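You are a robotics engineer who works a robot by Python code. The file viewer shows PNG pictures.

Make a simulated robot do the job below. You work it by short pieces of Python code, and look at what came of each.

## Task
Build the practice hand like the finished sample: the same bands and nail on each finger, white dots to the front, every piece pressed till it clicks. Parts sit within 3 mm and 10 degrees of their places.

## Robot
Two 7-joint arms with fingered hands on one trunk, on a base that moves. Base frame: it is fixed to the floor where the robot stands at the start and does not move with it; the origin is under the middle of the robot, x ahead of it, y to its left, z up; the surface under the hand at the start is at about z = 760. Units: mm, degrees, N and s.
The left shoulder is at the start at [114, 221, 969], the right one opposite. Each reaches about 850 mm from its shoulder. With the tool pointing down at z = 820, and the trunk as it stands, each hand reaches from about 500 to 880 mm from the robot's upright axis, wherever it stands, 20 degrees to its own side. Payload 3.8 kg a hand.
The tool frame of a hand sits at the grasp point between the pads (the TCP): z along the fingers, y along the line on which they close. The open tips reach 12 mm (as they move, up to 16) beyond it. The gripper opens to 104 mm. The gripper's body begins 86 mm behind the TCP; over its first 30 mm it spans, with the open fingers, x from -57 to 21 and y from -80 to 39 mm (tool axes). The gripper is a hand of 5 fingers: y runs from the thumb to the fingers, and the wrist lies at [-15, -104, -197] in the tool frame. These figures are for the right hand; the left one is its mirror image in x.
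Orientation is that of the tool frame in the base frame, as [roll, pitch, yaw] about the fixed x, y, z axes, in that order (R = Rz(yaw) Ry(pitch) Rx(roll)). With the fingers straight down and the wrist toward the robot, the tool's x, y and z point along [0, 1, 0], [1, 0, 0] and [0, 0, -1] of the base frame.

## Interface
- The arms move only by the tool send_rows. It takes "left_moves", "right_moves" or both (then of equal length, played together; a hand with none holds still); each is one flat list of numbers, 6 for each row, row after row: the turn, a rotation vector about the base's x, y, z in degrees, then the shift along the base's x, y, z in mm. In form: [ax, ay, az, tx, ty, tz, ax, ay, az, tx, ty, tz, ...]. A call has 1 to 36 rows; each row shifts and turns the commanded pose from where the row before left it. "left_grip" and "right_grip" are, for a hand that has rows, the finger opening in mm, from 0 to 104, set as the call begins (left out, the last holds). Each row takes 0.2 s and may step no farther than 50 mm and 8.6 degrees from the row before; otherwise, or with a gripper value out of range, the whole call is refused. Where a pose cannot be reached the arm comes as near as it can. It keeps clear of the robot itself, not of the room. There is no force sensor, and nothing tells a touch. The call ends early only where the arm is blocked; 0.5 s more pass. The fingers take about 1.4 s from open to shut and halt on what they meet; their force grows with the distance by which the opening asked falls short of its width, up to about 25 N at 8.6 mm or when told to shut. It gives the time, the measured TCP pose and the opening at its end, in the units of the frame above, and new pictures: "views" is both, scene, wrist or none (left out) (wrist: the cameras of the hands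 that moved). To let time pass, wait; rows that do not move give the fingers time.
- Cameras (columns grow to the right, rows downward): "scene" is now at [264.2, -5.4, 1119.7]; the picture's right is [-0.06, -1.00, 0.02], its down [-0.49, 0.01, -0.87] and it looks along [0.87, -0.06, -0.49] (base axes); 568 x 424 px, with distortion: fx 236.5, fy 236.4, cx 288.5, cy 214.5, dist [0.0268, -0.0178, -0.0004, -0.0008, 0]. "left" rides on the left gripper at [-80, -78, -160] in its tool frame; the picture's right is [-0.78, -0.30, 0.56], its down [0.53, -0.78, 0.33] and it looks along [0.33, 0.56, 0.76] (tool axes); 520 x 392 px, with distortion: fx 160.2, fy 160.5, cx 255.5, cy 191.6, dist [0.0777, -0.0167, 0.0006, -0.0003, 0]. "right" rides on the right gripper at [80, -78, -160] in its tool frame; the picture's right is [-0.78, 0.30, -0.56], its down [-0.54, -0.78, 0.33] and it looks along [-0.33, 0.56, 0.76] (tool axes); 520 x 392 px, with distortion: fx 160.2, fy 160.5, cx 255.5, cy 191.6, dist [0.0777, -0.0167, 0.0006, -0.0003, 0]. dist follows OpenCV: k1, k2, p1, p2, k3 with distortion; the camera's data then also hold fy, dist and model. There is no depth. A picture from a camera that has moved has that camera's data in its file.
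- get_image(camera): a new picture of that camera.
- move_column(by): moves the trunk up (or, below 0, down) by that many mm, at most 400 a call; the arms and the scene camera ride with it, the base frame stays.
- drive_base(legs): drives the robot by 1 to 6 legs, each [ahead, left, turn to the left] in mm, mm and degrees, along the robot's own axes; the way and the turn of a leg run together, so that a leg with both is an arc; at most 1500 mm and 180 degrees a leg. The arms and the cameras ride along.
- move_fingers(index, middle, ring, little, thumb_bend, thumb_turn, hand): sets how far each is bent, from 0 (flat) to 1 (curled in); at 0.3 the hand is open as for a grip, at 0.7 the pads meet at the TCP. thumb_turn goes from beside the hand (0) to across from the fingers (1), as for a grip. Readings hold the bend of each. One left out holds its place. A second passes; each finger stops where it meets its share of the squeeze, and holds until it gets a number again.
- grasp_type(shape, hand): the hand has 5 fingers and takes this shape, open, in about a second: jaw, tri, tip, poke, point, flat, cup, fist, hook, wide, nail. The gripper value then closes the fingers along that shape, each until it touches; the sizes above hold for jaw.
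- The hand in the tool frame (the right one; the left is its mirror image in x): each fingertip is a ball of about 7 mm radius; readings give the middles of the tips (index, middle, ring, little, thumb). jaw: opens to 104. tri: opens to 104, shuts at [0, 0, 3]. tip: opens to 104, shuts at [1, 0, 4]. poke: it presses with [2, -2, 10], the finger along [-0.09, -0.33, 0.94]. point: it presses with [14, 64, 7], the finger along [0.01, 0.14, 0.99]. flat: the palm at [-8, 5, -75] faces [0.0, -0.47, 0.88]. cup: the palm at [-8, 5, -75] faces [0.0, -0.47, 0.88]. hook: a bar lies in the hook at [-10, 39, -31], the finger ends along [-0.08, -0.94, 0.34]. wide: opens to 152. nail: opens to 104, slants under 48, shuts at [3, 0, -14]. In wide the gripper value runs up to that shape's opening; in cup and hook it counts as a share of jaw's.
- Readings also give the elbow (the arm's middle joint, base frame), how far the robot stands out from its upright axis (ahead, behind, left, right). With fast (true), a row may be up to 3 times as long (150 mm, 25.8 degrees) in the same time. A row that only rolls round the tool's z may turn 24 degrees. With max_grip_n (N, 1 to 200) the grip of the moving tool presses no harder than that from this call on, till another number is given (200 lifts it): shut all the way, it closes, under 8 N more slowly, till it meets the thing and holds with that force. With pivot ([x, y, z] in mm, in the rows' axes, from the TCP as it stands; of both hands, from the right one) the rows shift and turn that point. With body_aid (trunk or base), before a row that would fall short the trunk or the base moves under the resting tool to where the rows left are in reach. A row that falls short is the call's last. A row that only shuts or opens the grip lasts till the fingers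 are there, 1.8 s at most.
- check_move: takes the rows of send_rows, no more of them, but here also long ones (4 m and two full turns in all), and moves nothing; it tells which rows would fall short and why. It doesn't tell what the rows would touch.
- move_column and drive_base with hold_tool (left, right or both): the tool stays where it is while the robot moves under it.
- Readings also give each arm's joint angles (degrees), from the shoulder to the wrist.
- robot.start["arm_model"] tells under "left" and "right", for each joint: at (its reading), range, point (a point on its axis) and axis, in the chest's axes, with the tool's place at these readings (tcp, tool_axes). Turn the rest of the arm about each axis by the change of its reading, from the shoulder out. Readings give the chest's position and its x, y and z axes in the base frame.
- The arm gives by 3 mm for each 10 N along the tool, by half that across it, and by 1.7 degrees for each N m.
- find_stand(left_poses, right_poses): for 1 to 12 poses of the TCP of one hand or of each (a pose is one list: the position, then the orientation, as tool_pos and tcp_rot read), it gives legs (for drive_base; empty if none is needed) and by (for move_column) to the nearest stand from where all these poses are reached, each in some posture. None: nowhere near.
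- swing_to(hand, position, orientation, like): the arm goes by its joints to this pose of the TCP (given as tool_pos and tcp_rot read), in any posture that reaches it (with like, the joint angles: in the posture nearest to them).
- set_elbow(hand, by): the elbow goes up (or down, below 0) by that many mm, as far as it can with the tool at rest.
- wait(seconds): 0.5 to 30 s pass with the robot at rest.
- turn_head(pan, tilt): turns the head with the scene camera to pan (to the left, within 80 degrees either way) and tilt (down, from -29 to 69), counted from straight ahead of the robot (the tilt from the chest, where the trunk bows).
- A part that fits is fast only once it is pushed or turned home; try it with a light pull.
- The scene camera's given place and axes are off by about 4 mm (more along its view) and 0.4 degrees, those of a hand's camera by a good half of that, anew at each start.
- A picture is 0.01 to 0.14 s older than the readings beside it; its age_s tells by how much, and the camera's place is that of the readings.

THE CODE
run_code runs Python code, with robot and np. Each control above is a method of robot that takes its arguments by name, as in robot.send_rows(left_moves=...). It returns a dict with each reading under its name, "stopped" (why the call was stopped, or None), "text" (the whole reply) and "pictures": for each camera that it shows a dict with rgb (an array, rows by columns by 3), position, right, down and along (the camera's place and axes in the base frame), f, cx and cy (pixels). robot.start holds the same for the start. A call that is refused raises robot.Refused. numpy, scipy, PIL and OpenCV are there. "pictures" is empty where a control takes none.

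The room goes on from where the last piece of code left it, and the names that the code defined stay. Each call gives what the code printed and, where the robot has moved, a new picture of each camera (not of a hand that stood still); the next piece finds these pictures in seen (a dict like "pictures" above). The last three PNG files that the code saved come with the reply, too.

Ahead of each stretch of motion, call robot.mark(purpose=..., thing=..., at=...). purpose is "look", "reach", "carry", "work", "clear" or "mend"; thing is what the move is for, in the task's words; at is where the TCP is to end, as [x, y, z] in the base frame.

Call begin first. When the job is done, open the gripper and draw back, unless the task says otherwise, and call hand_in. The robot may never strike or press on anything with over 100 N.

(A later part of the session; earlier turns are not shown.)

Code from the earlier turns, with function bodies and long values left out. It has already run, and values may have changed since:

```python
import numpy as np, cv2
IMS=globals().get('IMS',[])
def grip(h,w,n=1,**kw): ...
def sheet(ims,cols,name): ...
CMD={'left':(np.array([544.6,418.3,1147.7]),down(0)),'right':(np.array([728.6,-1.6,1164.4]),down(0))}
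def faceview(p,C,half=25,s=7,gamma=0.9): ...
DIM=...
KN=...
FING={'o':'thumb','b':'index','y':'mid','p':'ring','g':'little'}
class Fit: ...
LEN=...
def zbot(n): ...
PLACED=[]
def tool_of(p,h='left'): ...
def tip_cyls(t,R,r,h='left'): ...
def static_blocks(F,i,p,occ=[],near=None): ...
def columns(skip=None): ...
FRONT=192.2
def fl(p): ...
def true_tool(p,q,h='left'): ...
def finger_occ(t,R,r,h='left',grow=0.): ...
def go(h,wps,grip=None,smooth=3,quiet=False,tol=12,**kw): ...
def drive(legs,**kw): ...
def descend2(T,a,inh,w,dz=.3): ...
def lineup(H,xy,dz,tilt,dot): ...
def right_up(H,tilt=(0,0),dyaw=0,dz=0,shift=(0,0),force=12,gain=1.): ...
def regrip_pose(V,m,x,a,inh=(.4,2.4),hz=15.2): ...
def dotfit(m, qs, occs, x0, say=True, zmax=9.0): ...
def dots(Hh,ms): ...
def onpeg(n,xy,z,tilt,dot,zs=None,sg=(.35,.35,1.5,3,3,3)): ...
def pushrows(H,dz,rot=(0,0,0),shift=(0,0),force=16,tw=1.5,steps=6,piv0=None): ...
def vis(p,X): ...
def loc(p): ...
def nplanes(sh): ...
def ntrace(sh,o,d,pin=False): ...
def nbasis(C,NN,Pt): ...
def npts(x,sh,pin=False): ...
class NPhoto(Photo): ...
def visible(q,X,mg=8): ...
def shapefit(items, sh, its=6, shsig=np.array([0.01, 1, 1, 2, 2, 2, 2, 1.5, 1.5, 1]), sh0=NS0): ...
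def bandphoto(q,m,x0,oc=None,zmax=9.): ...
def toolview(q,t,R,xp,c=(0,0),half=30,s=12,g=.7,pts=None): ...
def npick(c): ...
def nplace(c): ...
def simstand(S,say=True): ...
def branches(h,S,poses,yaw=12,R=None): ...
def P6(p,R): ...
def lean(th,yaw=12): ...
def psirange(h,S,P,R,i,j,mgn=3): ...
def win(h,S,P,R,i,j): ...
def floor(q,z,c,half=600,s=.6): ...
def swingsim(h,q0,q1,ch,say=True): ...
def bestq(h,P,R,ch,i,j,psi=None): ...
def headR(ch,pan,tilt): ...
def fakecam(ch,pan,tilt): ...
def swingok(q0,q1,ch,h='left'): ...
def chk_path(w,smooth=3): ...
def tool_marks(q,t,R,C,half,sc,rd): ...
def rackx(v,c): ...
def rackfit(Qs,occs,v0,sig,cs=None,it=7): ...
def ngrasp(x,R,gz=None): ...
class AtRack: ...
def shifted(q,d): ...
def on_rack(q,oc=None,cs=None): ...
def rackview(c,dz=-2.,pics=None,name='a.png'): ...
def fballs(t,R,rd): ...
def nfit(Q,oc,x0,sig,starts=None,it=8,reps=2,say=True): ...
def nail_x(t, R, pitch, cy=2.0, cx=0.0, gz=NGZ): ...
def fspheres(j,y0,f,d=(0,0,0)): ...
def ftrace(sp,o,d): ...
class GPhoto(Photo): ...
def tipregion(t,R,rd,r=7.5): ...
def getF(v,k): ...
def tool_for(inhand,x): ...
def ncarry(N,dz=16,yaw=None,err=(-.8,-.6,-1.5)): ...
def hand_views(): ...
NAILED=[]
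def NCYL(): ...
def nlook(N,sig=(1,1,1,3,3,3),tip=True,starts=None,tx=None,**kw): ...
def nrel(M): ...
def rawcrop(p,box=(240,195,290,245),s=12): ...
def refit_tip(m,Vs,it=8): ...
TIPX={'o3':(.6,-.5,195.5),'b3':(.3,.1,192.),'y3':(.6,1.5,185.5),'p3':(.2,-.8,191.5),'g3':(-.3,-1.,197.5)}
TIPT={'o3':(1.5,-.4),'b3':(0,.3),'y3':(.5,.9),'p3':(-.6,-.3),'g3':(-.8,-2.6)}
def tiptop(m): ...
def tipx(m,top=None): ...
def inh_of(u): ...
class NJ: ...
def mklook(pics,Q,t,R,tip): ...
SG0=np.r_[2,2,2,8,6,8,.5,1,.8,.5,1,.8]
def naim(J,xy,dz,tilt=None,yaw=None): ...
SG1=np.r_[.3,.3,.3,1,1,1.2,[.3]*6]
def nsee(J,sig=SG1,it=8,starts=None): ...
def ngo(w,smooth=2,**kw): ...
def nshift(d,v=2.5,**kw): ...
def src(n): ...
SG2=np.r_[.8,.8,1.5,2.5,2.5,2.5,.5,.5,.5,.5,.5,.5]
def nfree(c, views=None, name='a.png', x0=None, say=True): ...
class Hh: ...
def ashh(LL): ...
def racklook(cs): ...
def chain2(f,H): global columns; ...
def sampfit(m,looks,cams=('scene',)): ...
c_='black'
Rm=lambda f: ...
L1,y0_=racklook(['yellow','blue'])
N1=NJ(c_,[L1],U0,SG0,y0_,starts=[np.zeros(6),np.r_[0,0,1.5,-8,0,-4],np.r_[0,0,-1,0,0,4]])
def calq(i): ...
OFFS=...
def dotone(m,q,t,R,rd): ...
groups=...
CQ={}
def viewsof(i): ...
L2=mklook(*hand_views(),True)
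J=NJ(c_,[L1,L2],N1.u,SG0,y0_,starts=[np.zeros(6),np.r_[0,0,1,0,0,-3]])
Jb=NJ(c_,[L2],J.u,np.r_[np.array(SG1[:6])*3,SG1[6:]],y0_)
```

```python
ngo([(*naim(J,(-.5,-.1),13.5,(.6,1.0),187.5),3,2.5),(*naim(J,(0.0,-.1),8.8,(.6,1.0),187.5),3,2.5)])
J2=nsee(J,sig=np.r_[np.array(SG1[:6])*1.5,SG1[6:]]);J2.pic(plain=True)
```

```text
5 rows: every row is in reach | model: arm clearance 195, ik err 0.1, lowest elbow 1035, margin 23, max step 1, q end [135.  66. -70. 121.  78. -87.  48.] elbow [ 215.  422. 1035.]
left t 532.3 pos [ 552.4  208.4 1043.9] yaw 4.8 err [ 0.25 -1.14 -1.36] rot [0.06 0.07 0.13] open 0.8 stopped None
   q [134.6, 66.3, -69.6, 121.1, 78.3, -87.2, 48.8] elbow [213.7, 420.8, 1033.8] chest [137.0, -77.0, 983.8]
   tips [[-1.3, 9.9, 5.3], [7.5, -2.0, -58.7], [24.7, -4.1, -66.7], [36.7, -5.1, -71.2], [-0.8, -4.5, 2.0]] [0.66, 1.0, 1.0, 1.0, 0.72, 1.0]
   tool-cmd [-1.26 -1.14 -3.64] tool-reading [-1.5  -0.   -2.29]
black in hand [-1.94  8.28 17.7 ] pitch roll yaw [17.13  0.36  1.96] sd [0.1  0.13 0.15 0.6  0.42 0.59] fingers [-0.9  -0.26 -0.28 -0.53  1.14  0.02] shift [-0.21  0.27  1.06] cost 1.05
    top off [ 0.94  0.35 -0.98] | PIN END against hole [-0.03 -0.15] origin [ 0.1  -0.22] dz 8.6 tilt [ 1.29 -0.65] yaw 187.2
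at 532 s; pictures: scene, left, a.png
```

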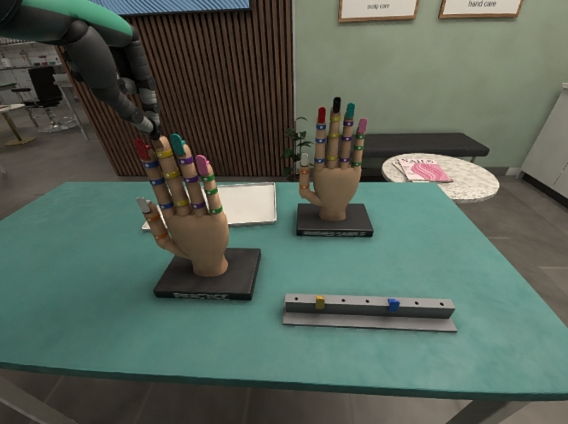

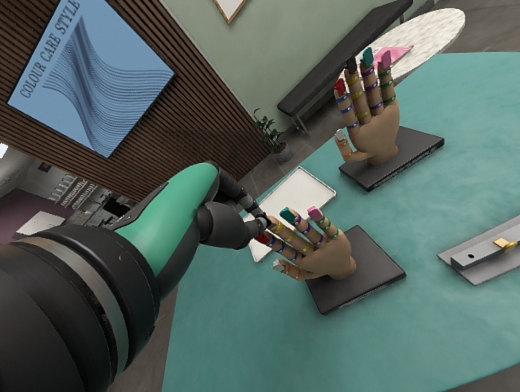

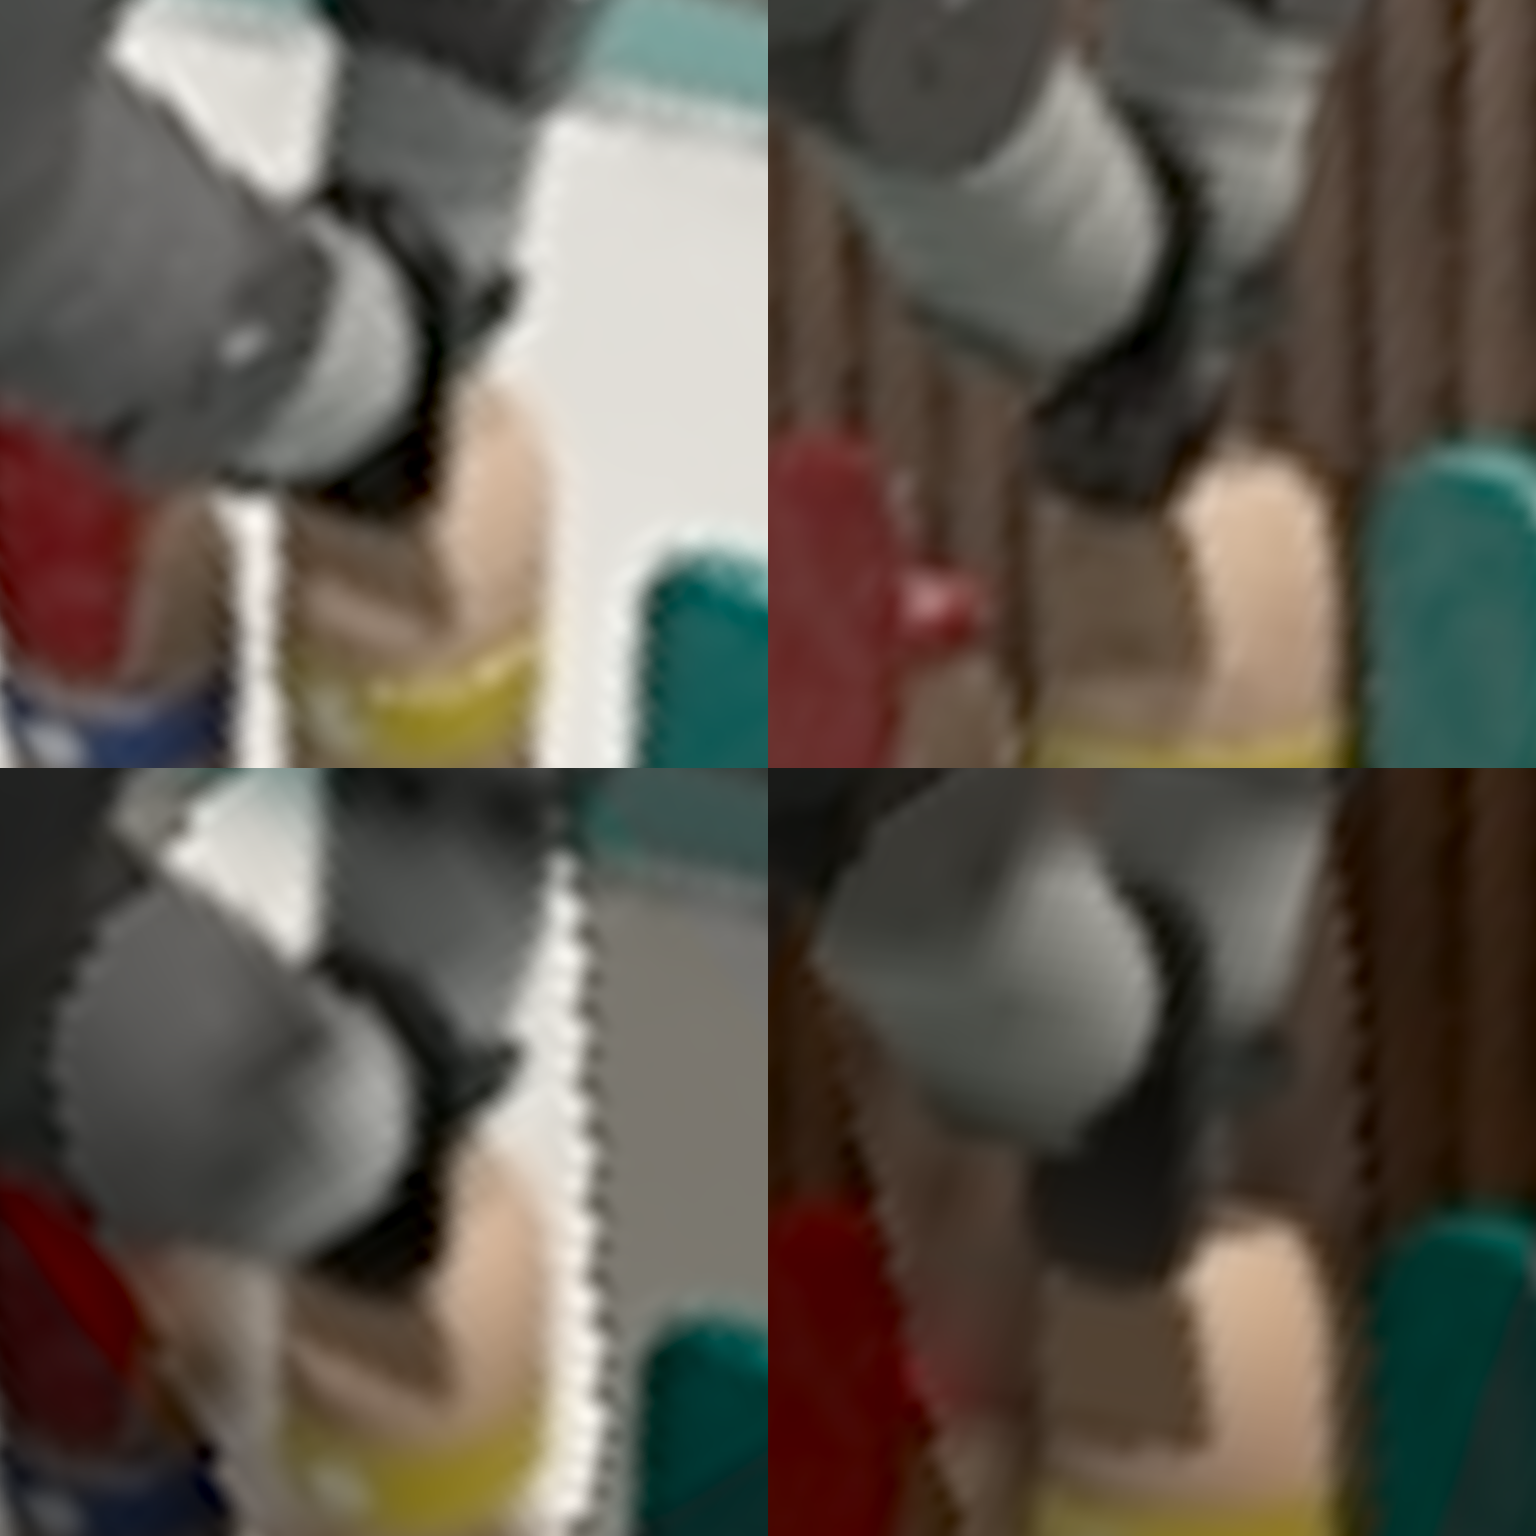

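```python
nshift([0,0.1,-5.3],v=1.8)
J3=nsee(J2,sig=np.r_[np.array(SG1[:6])*2,SG1[6:]]);J3.pic(plain=True)
```

```text
left t 533.2 pos [ 551.8  209.3 1037.8] yaw 4.8 err [-0.35 -0.34 -2.16] rot [ 0.07 -0.03  0.12] open 1.1 stopped None
   q [133.9, 67.0, -69.7, 122.0, 77.9, -86.6, 49.0] elbow [214.2, 420.3, 1030.4] chest [137.0, -77.0, 983.8]
   tips [[-2.0, 8.7, 4.3], [7.5, -2.0, -58.7], [24.7, -4.1, -66.7], [36.7, -5.1, -71.2], [-2.0, -5.0, 1.2]] [0.67, 1.0, 1.0, 1.0, 0.72, 1.0]
   tool-cmd [-1.15 -0.21 -4.57] tool-reading [-0.8   0.13 -2.41]
black in hand [-2.31  8.08 18.02] pitch roll yaw [16.59 -0.22  1.77] sd [0.11 0.09 0.18 0.5  0.54 0.54] fingers [-1.59 -0.38 -0.38 -0.11  0.73 -0.1 ] shift [-0.13  0.13  1.  ] cost 1.10
    top off [ 0.17 -0.18 -0.66] | PIN END against hole [0.84 1.12] origin [0.92 0.98] dz 1.7 tilt [ 0.74 -1.31] yaw 187.0
at 533 s; pictures: scene, left, a.png
```

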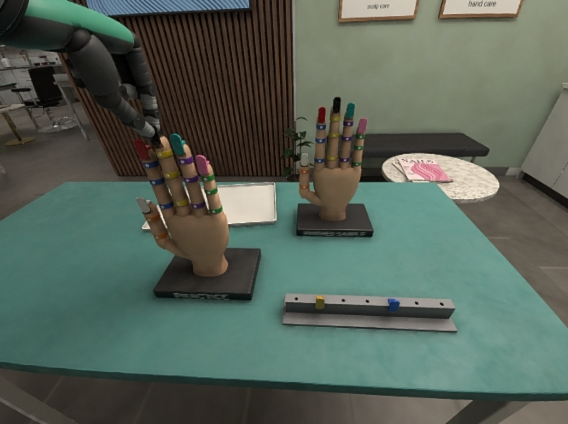

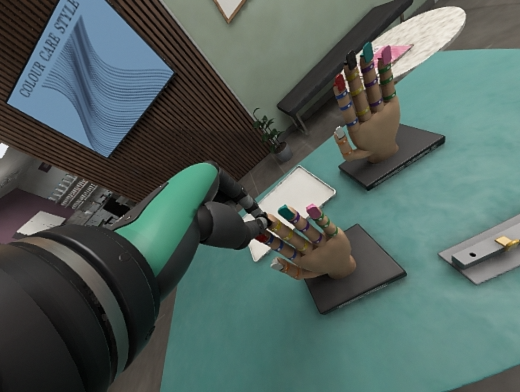

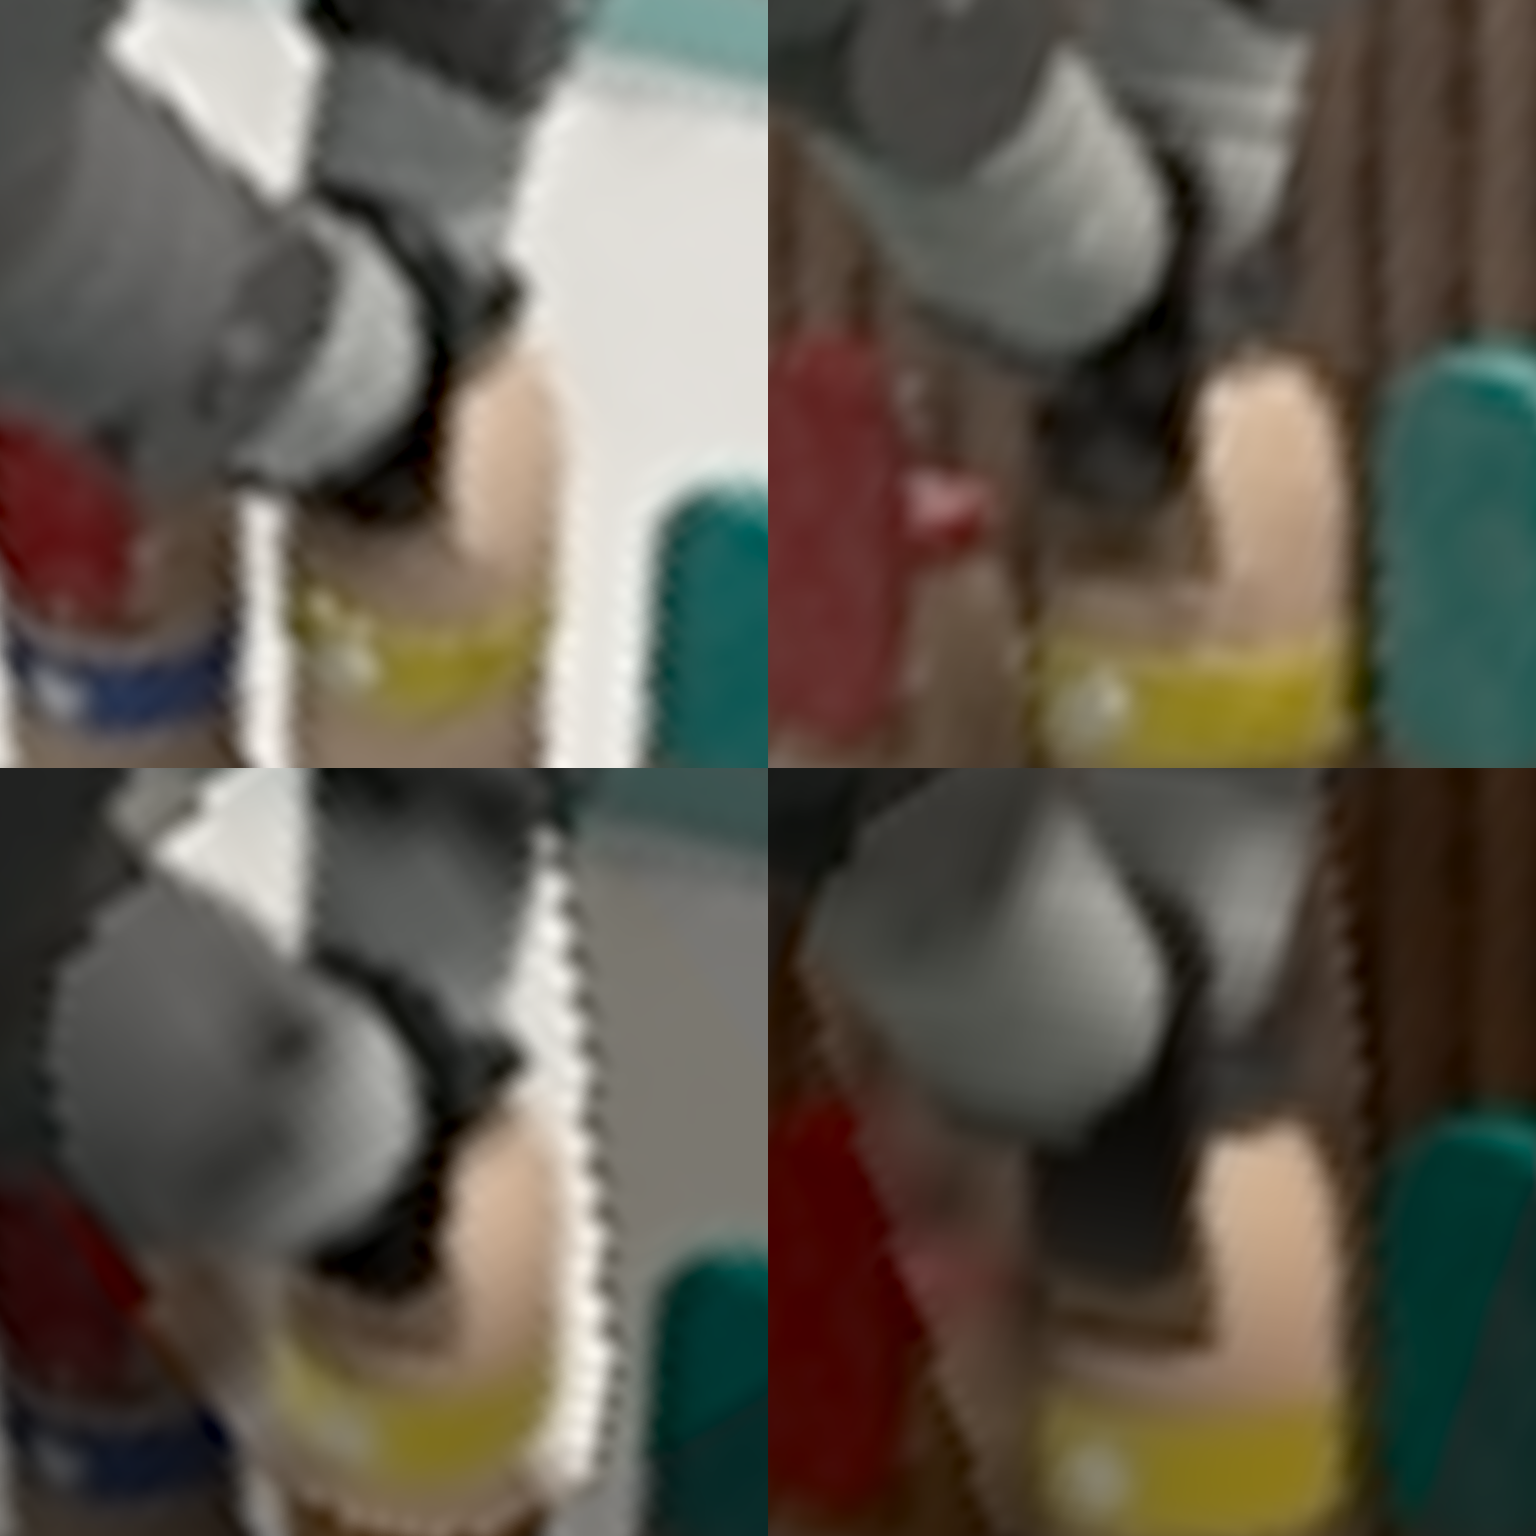

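```python
p0,R0=CMD['left'];robot.mark(purpose="work",thing="black nail",at=fl(p0+[0,0,-2]))
go('left',[(p0+[0,0,-1.6],R0,1.6),(p0+[0.1,0.7,-7.3],R0,1.4)],smooth=1)
J4=nsee(J3,sig=SG2);J4.pic(plain=True)
hh=ashh(J4.looks[-1]);o_=chain2('y',hh)
```

```text
left t 534.5 pos [ 551.2  209.4 1037.5] yaw 4.9 err [-1.05 -0.94  4.84] rot [-0.1  -0.45  0.22] open 1.1 stopped None
   q [133.4, 67.6, -69.7, 122.6, 77.4, -85.9, 49.3] elbow [210.7, 423.2, 1031.7] chest [136.4, -77.7, 983.1]
   tips [[-2.0, 8.7, 4.3], [7.5, -2.0, -58.7], [24.7, -4.1, -66.7], [36.7, -5.1, -71.2], [-2.0, -5.0, 1.2]] [0.67, 1.0, 1.0, 1.0, 0.72, 1.0]
   tool-cmd [-1.66 -1.15  1.21] tool-reading [-0.61 -0.21 -3.64]
black in hand [-2.51  7.89 17.7 ] pitch roll yaw [16.8   0.58  2.27] sd [0.11 0.14 0.18 0.65 0.6  0.68] fingers [-1.91 -0.53 -0.81 -0.37  0.28 -0.49] shift [0.23 0.38 0.49] cost 1.18
    top off [ 0.49 -0.13 -0.61] | PIN END against hole [0.02 0.45] origin [0.06 0.41] dz 0.4 tilt [ 0.39 -0.35] yaw 187.4
    y1 foot [-0.45  0.28  0.23] tilt [-1.19 -1.18] dot 197.3 top [-1.38 -0.64  0.21] cost 0.68
    y2 foot [-0.14  0.49  0.04] tilt [ 0.49 -0.26] dot 189.0 top [0.11 0.36 0.04] cost 0.93
    y3 foot [0.59 0.66 0.32] tilt [ 1.55 -0.28] dot 183.5 top [1.3  0.53 0.31] cost 1.42
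at 535 s; pictures: scene, a.png
```

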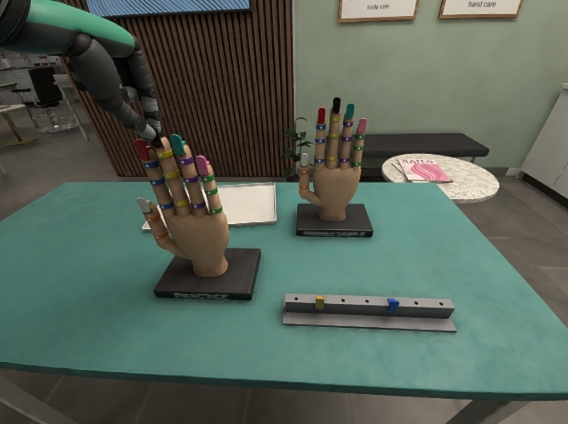

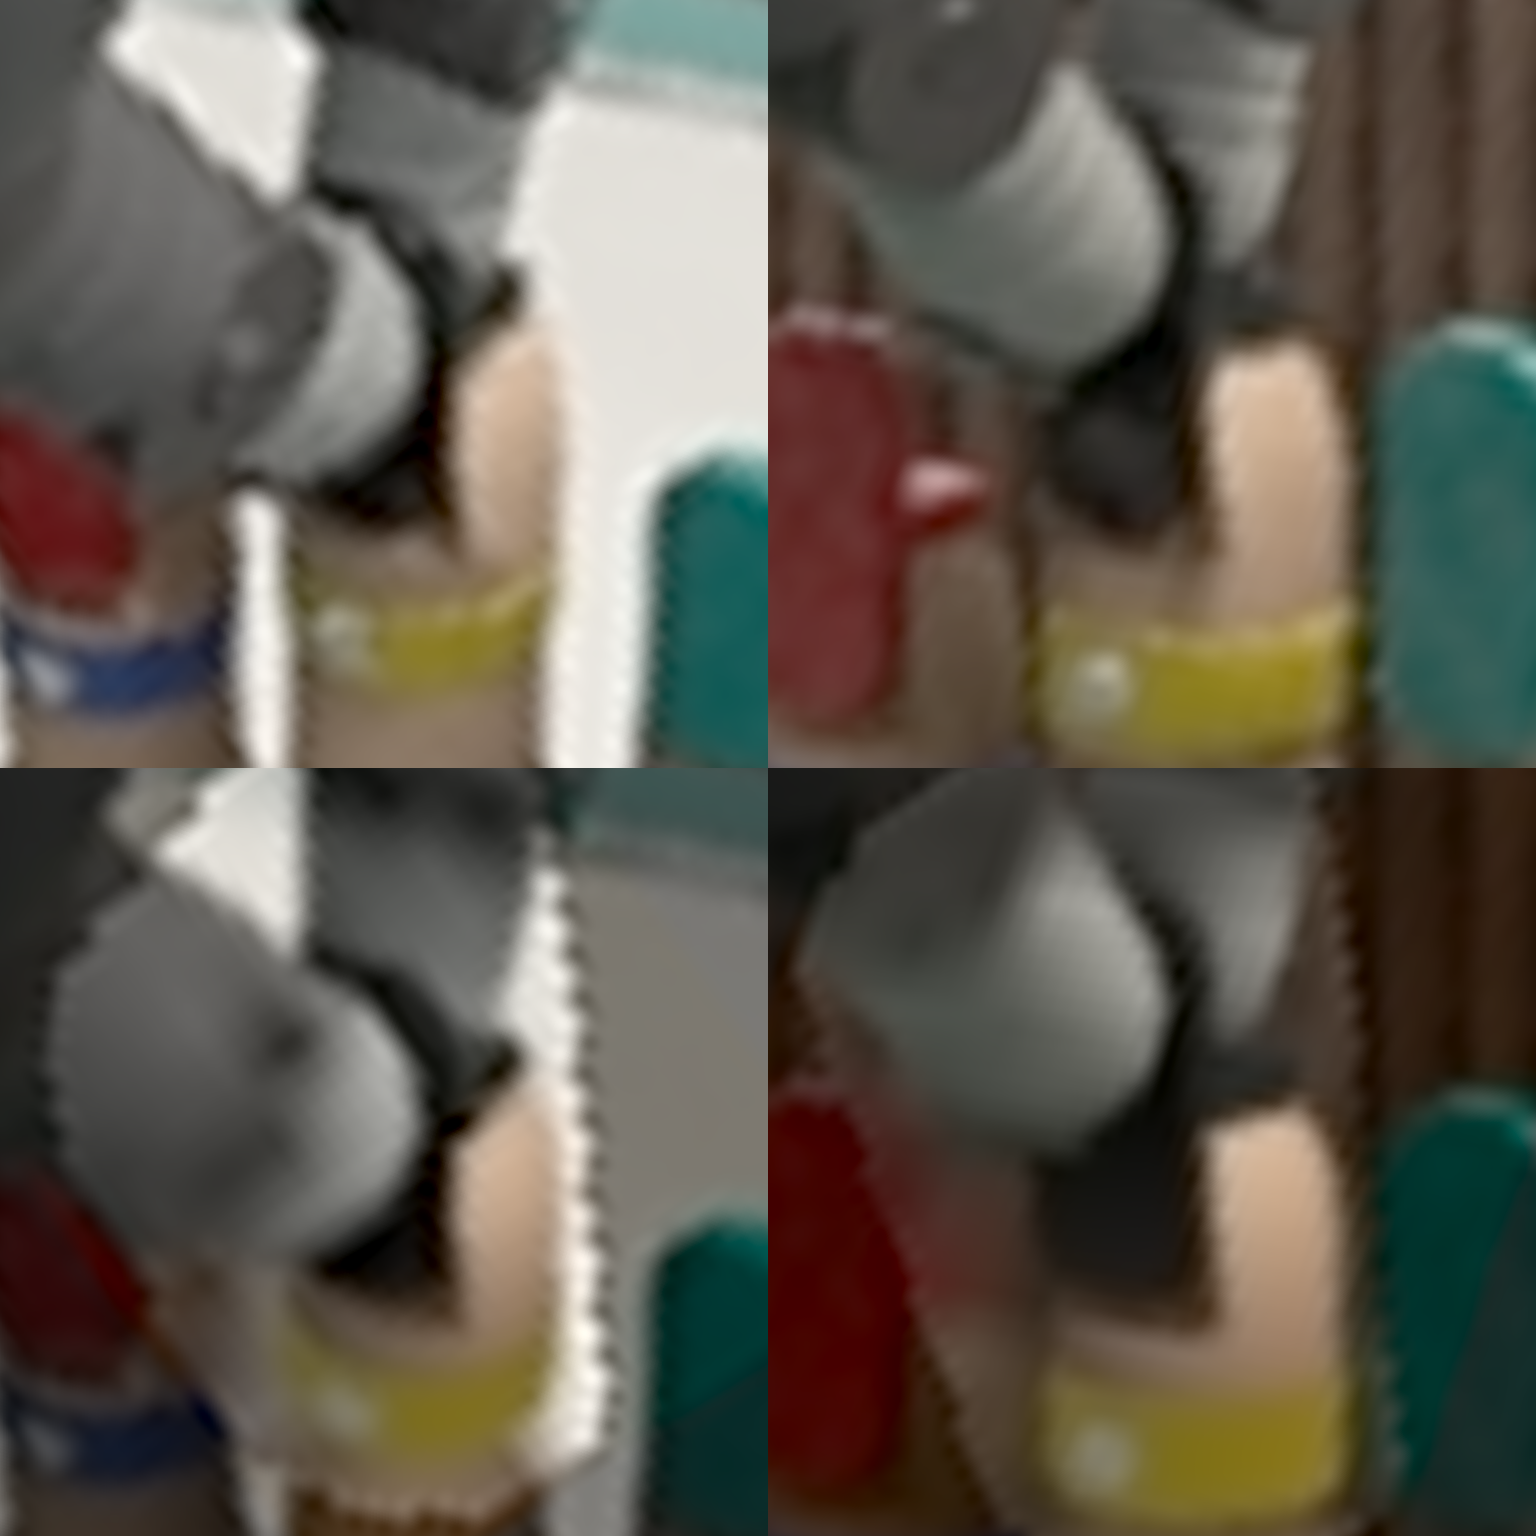

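```python
p0,R0=CMD['left']
go('left',[(p0+[-.8,-.6,-1.0],R0,1.4),(p0+[-.8,-.6,-1.05],R0,.05),(p0+[-1.9,-1.7,7.8],R0,2.3)],smooth=1)
J5=nsee(J4,sig=SG2);J5.pic(plain=True)
hh=ashh(J5.looks[-1]);o_=chain2('y',hh)
```

```text
left t 536.0 pos [ 550.   209.4 1037.9] yaw 4.9 err [-0.35  0.76 -2.56] rot [0.04 0.27 0.23] open 0.8 stopped None
   q [133.7, 66.9, -69.4, 122.2, 77.9, -86.9, 49.3] elbow [214.7, 422.8, 1031.7] chest [138.1, -77.1, 983.4]
   tips [[-2.5, 7.6, 3.5], [7.5, -2.0, -58.7], [24.7, -4.1, -66.7], [36.7, -5.1, -71.2], [-3.3, -6.7, 1.7]] [0.68, 1.0, 1.0, 1.0, 0.71, 1.0]
   tool-cmd [-0.38 -0.53 -5.48] tool-reading [-0.02 -1.29 -2.92]
black in hand [-2.76  7.41 17.74] pitch roll yaw [15.45  0.04  1.79] sd [0.1  0.09 0.14 0.5  0.73 0.52] fingers [-1.56 -0.96 -0.56 -0.52 -0.06 -0.95] shift [0.35 0.47 0.19] cost 1.12
    top off [-0.12 -0.84 -0.48] | PIN END against hole [-0.53 -0.12] origin [-0.55 -0.23] dz 1.1 tilt [-0.2  -1.06] yaw 186.9
    y1 foot [-0.65  0.3   0.59] tilt [-1.01 -1.79] dot 199.0 top [-1.44 -1.1   0.56] cost 0.68
    y2 foot [-0.52 -0.08  0.12] tilt [ 0.25 -0.12] dot 189.6 top [-0.4  -0.15  0.12] cost 0.82
    y3 foot [0.38 0.12 0.3 ] tilt [-0.22 -0.79] dot 184.2 top [ 0.28 -0.24  0.29] cost 1.33
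at 536 s; pictures: scene, a.png
```

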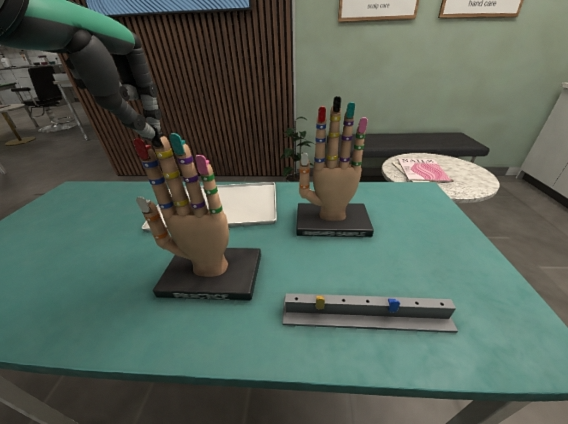

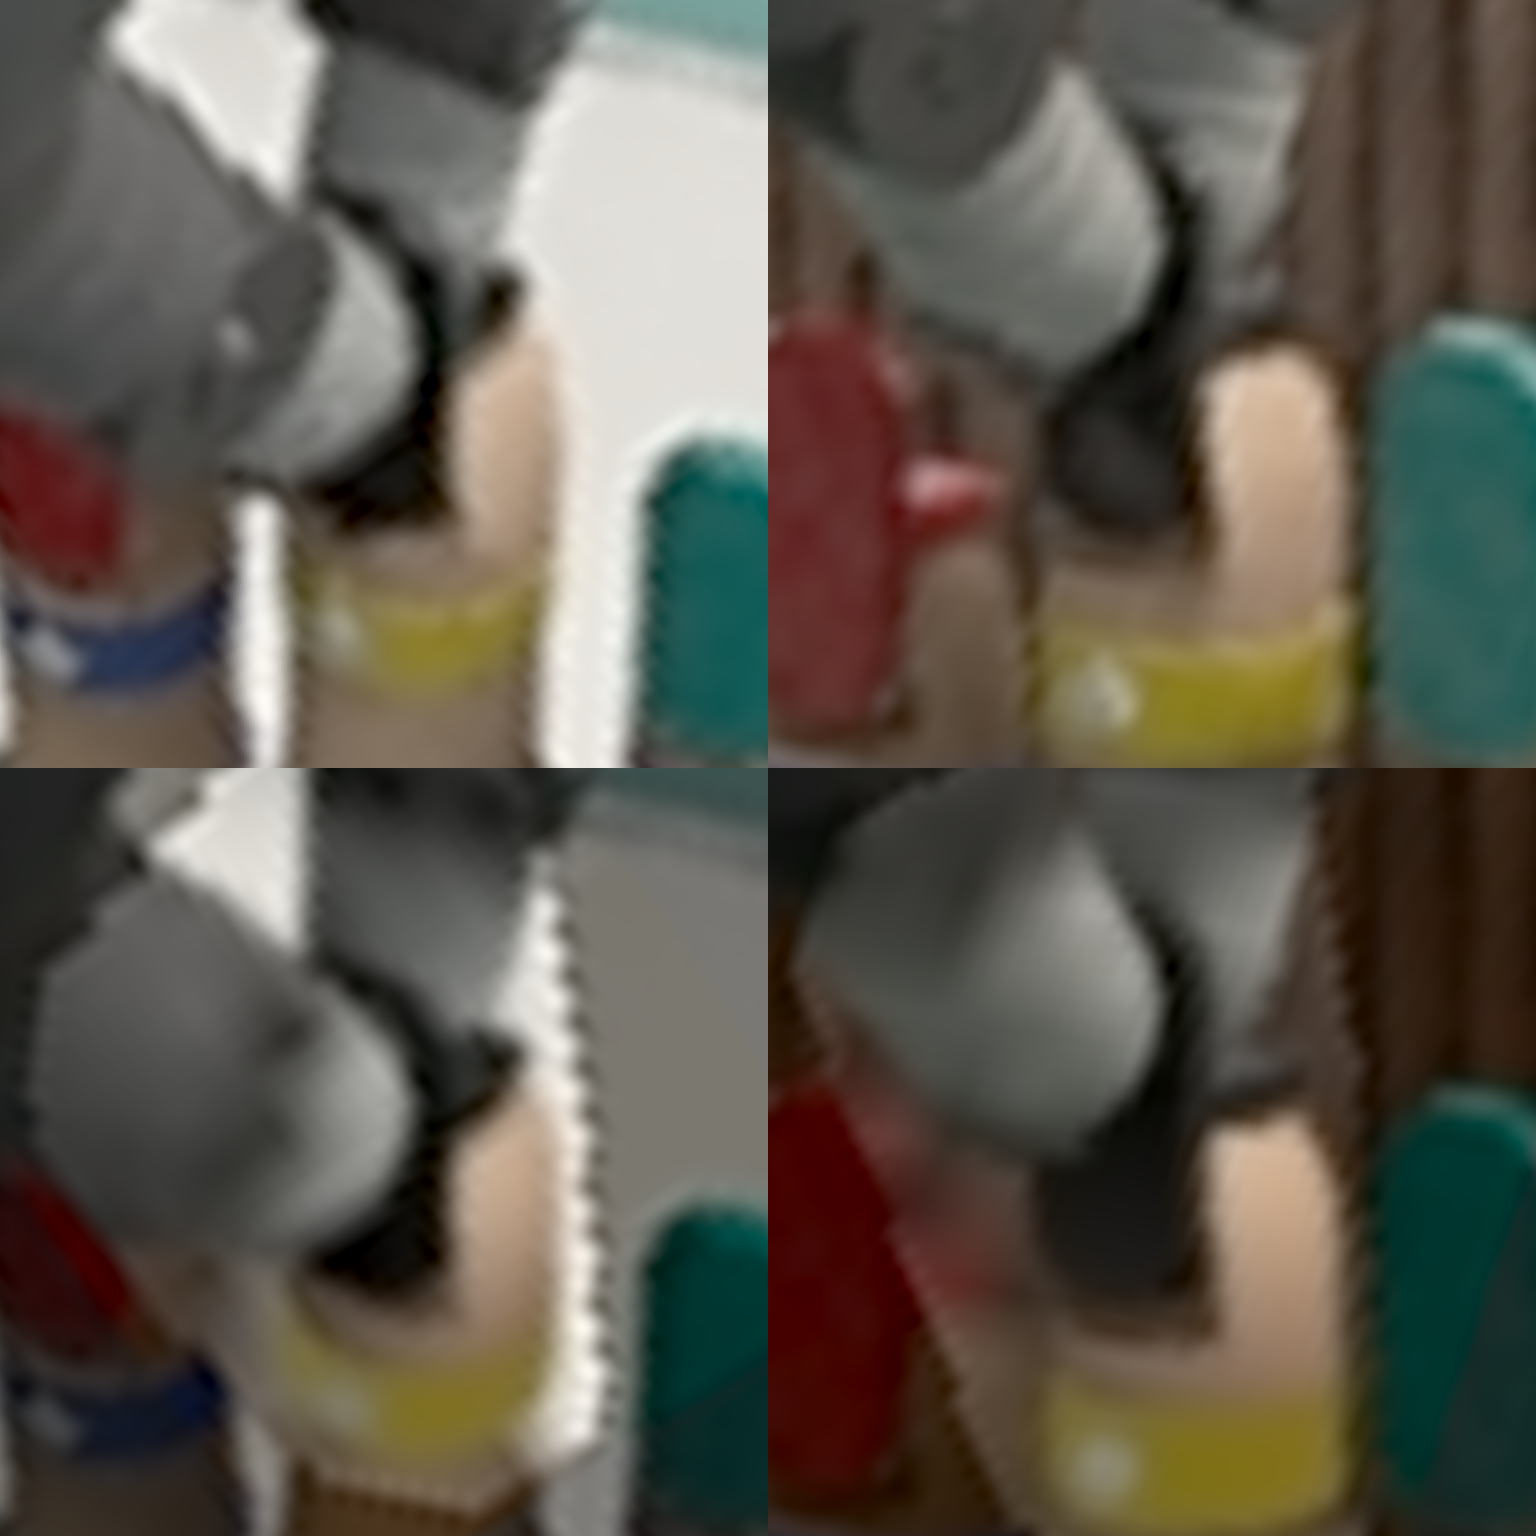

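```python
p0,R0=CMD['left']
robot.mark(purpose="clear",thing="black nail",at=fl(p0+[-8,-6,32]))
grip('left',14)
go('left',[(p0+[-1,0,16],R0,8),(p0+[-8,-6,32],R0,13)],smooth=2)
TIPX['y3']=(.6,.3,186.5);TIPT['y3']=(.3,-.2)
NAILED.append('black');VW=hand_views();v_,x_=nfree('black',VW);vp_,xp_=nfree('pink',VW,'b.png')
hh=Hh();hh.pics,hh.Q,hh.t,hh.R=VW;hh.h='left';hh.n='g3'
for f_ in 'yg': chain2(f_,hh)
```

```text
left t 537.5 pos [ 550.1  208.  1039.2] yaw 4.9 err [-0.25 -0.64 -1.26] rot [-0.04  0.06  0.23] open 14.5 stopped None
   q [133.8, 66.8, -69.2, 122.1, 78.0, -87.0, 49.3] elbow [214.9, 422.7, 1030.3] chest [137.6, -77.3, 983.7]
   tips [[-0.7, 14.4, 4.5], [9.3, -3.4, -50.2], [24.9, -6.0, -56.4], [37.3, -8.2, -63.2], [-1.2, -14.4, 2.1]] [0.63, 0.95, 0.96, 0.97, 0.64, 1.0]
left t 538.9 pos [ 541.2  200.4 1071.2] yaw 4.9 err [-1.15 -2.24 -1.26] rot [-0.04  0.06  0.23] open 12.4 stopped None
   q [136.7, 63.5, -66.8, 118.7, 80.5, -91.5, 48.5] elbow [223.9, 416.3, 1042.8] chest [137.6, -77.4, 983.7]
   tips [[-0.7, 14.4, 4.5], [8.8, -4.0, -47.9], [24.7, -6.3, -55.4], [35.5, -8.4, -61.7], [-0.4, -14.4, 2.8]] [0.64, 0.93, 0.95, 0.96, 0.65, 1.0]
   tool-cmd [-2.15 -1.34 -2.81] tool-reading [-1.    0.9  -1.55]
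black origin against the top [-0.66 -0.04  0.39] tilt [1.03 1.2 ] yaw 185.6 sd [0.14 0.14 0.17 0.41 0.42 0.75] top off [-0.07 -0.29  0.1 ] cost 1.16
pink origin against the top [-0.68 -0.22  1.14] tilt [-0.71 -3.57] yaw 190.0 sd [0.14 0.12 0.12 0.32 0.46 0.51] top off [-0.52 -0.09  0.06] cost 0.92
    y1 foot [-0.63  0.33  0.26] tilt [-1.31 -1.58] dot 198.3 top [-1.66 -0.91  0.23] cost 0.70
    y2 foot [-0.57  0.05 -0.06] tilt [1.3  0.07] dot 190.8 top [ 0.09  0.09 -0.07] cost 0.86
    y3 foot [-0.14 -0.14  0.32] tilt [ 0.59 -1.12] dot 185.5 top [ 0.13 -0.65  0.31] cost 1.42
    g1 foot [-0.27  0.02 -0.03] tilt [-1.04 -1.05] dot 190.6 top [-0.87 -0.58 -0.05] cost 1.05
    g2 foot [-0.88 -0.16  0.26] tilt [-2.51 -3.06] dot 193.1 top [-1.8  -1.28  0.21] cost 1.08
    g3 foot [-1.03 -0.54 -0.08] tilt [ 0.06 -2.86] dot 190.3 top [-1.01 -1.66 -0.11] cost 1.08
at 539 s; pictures: scene, left, a.png, b.png
```

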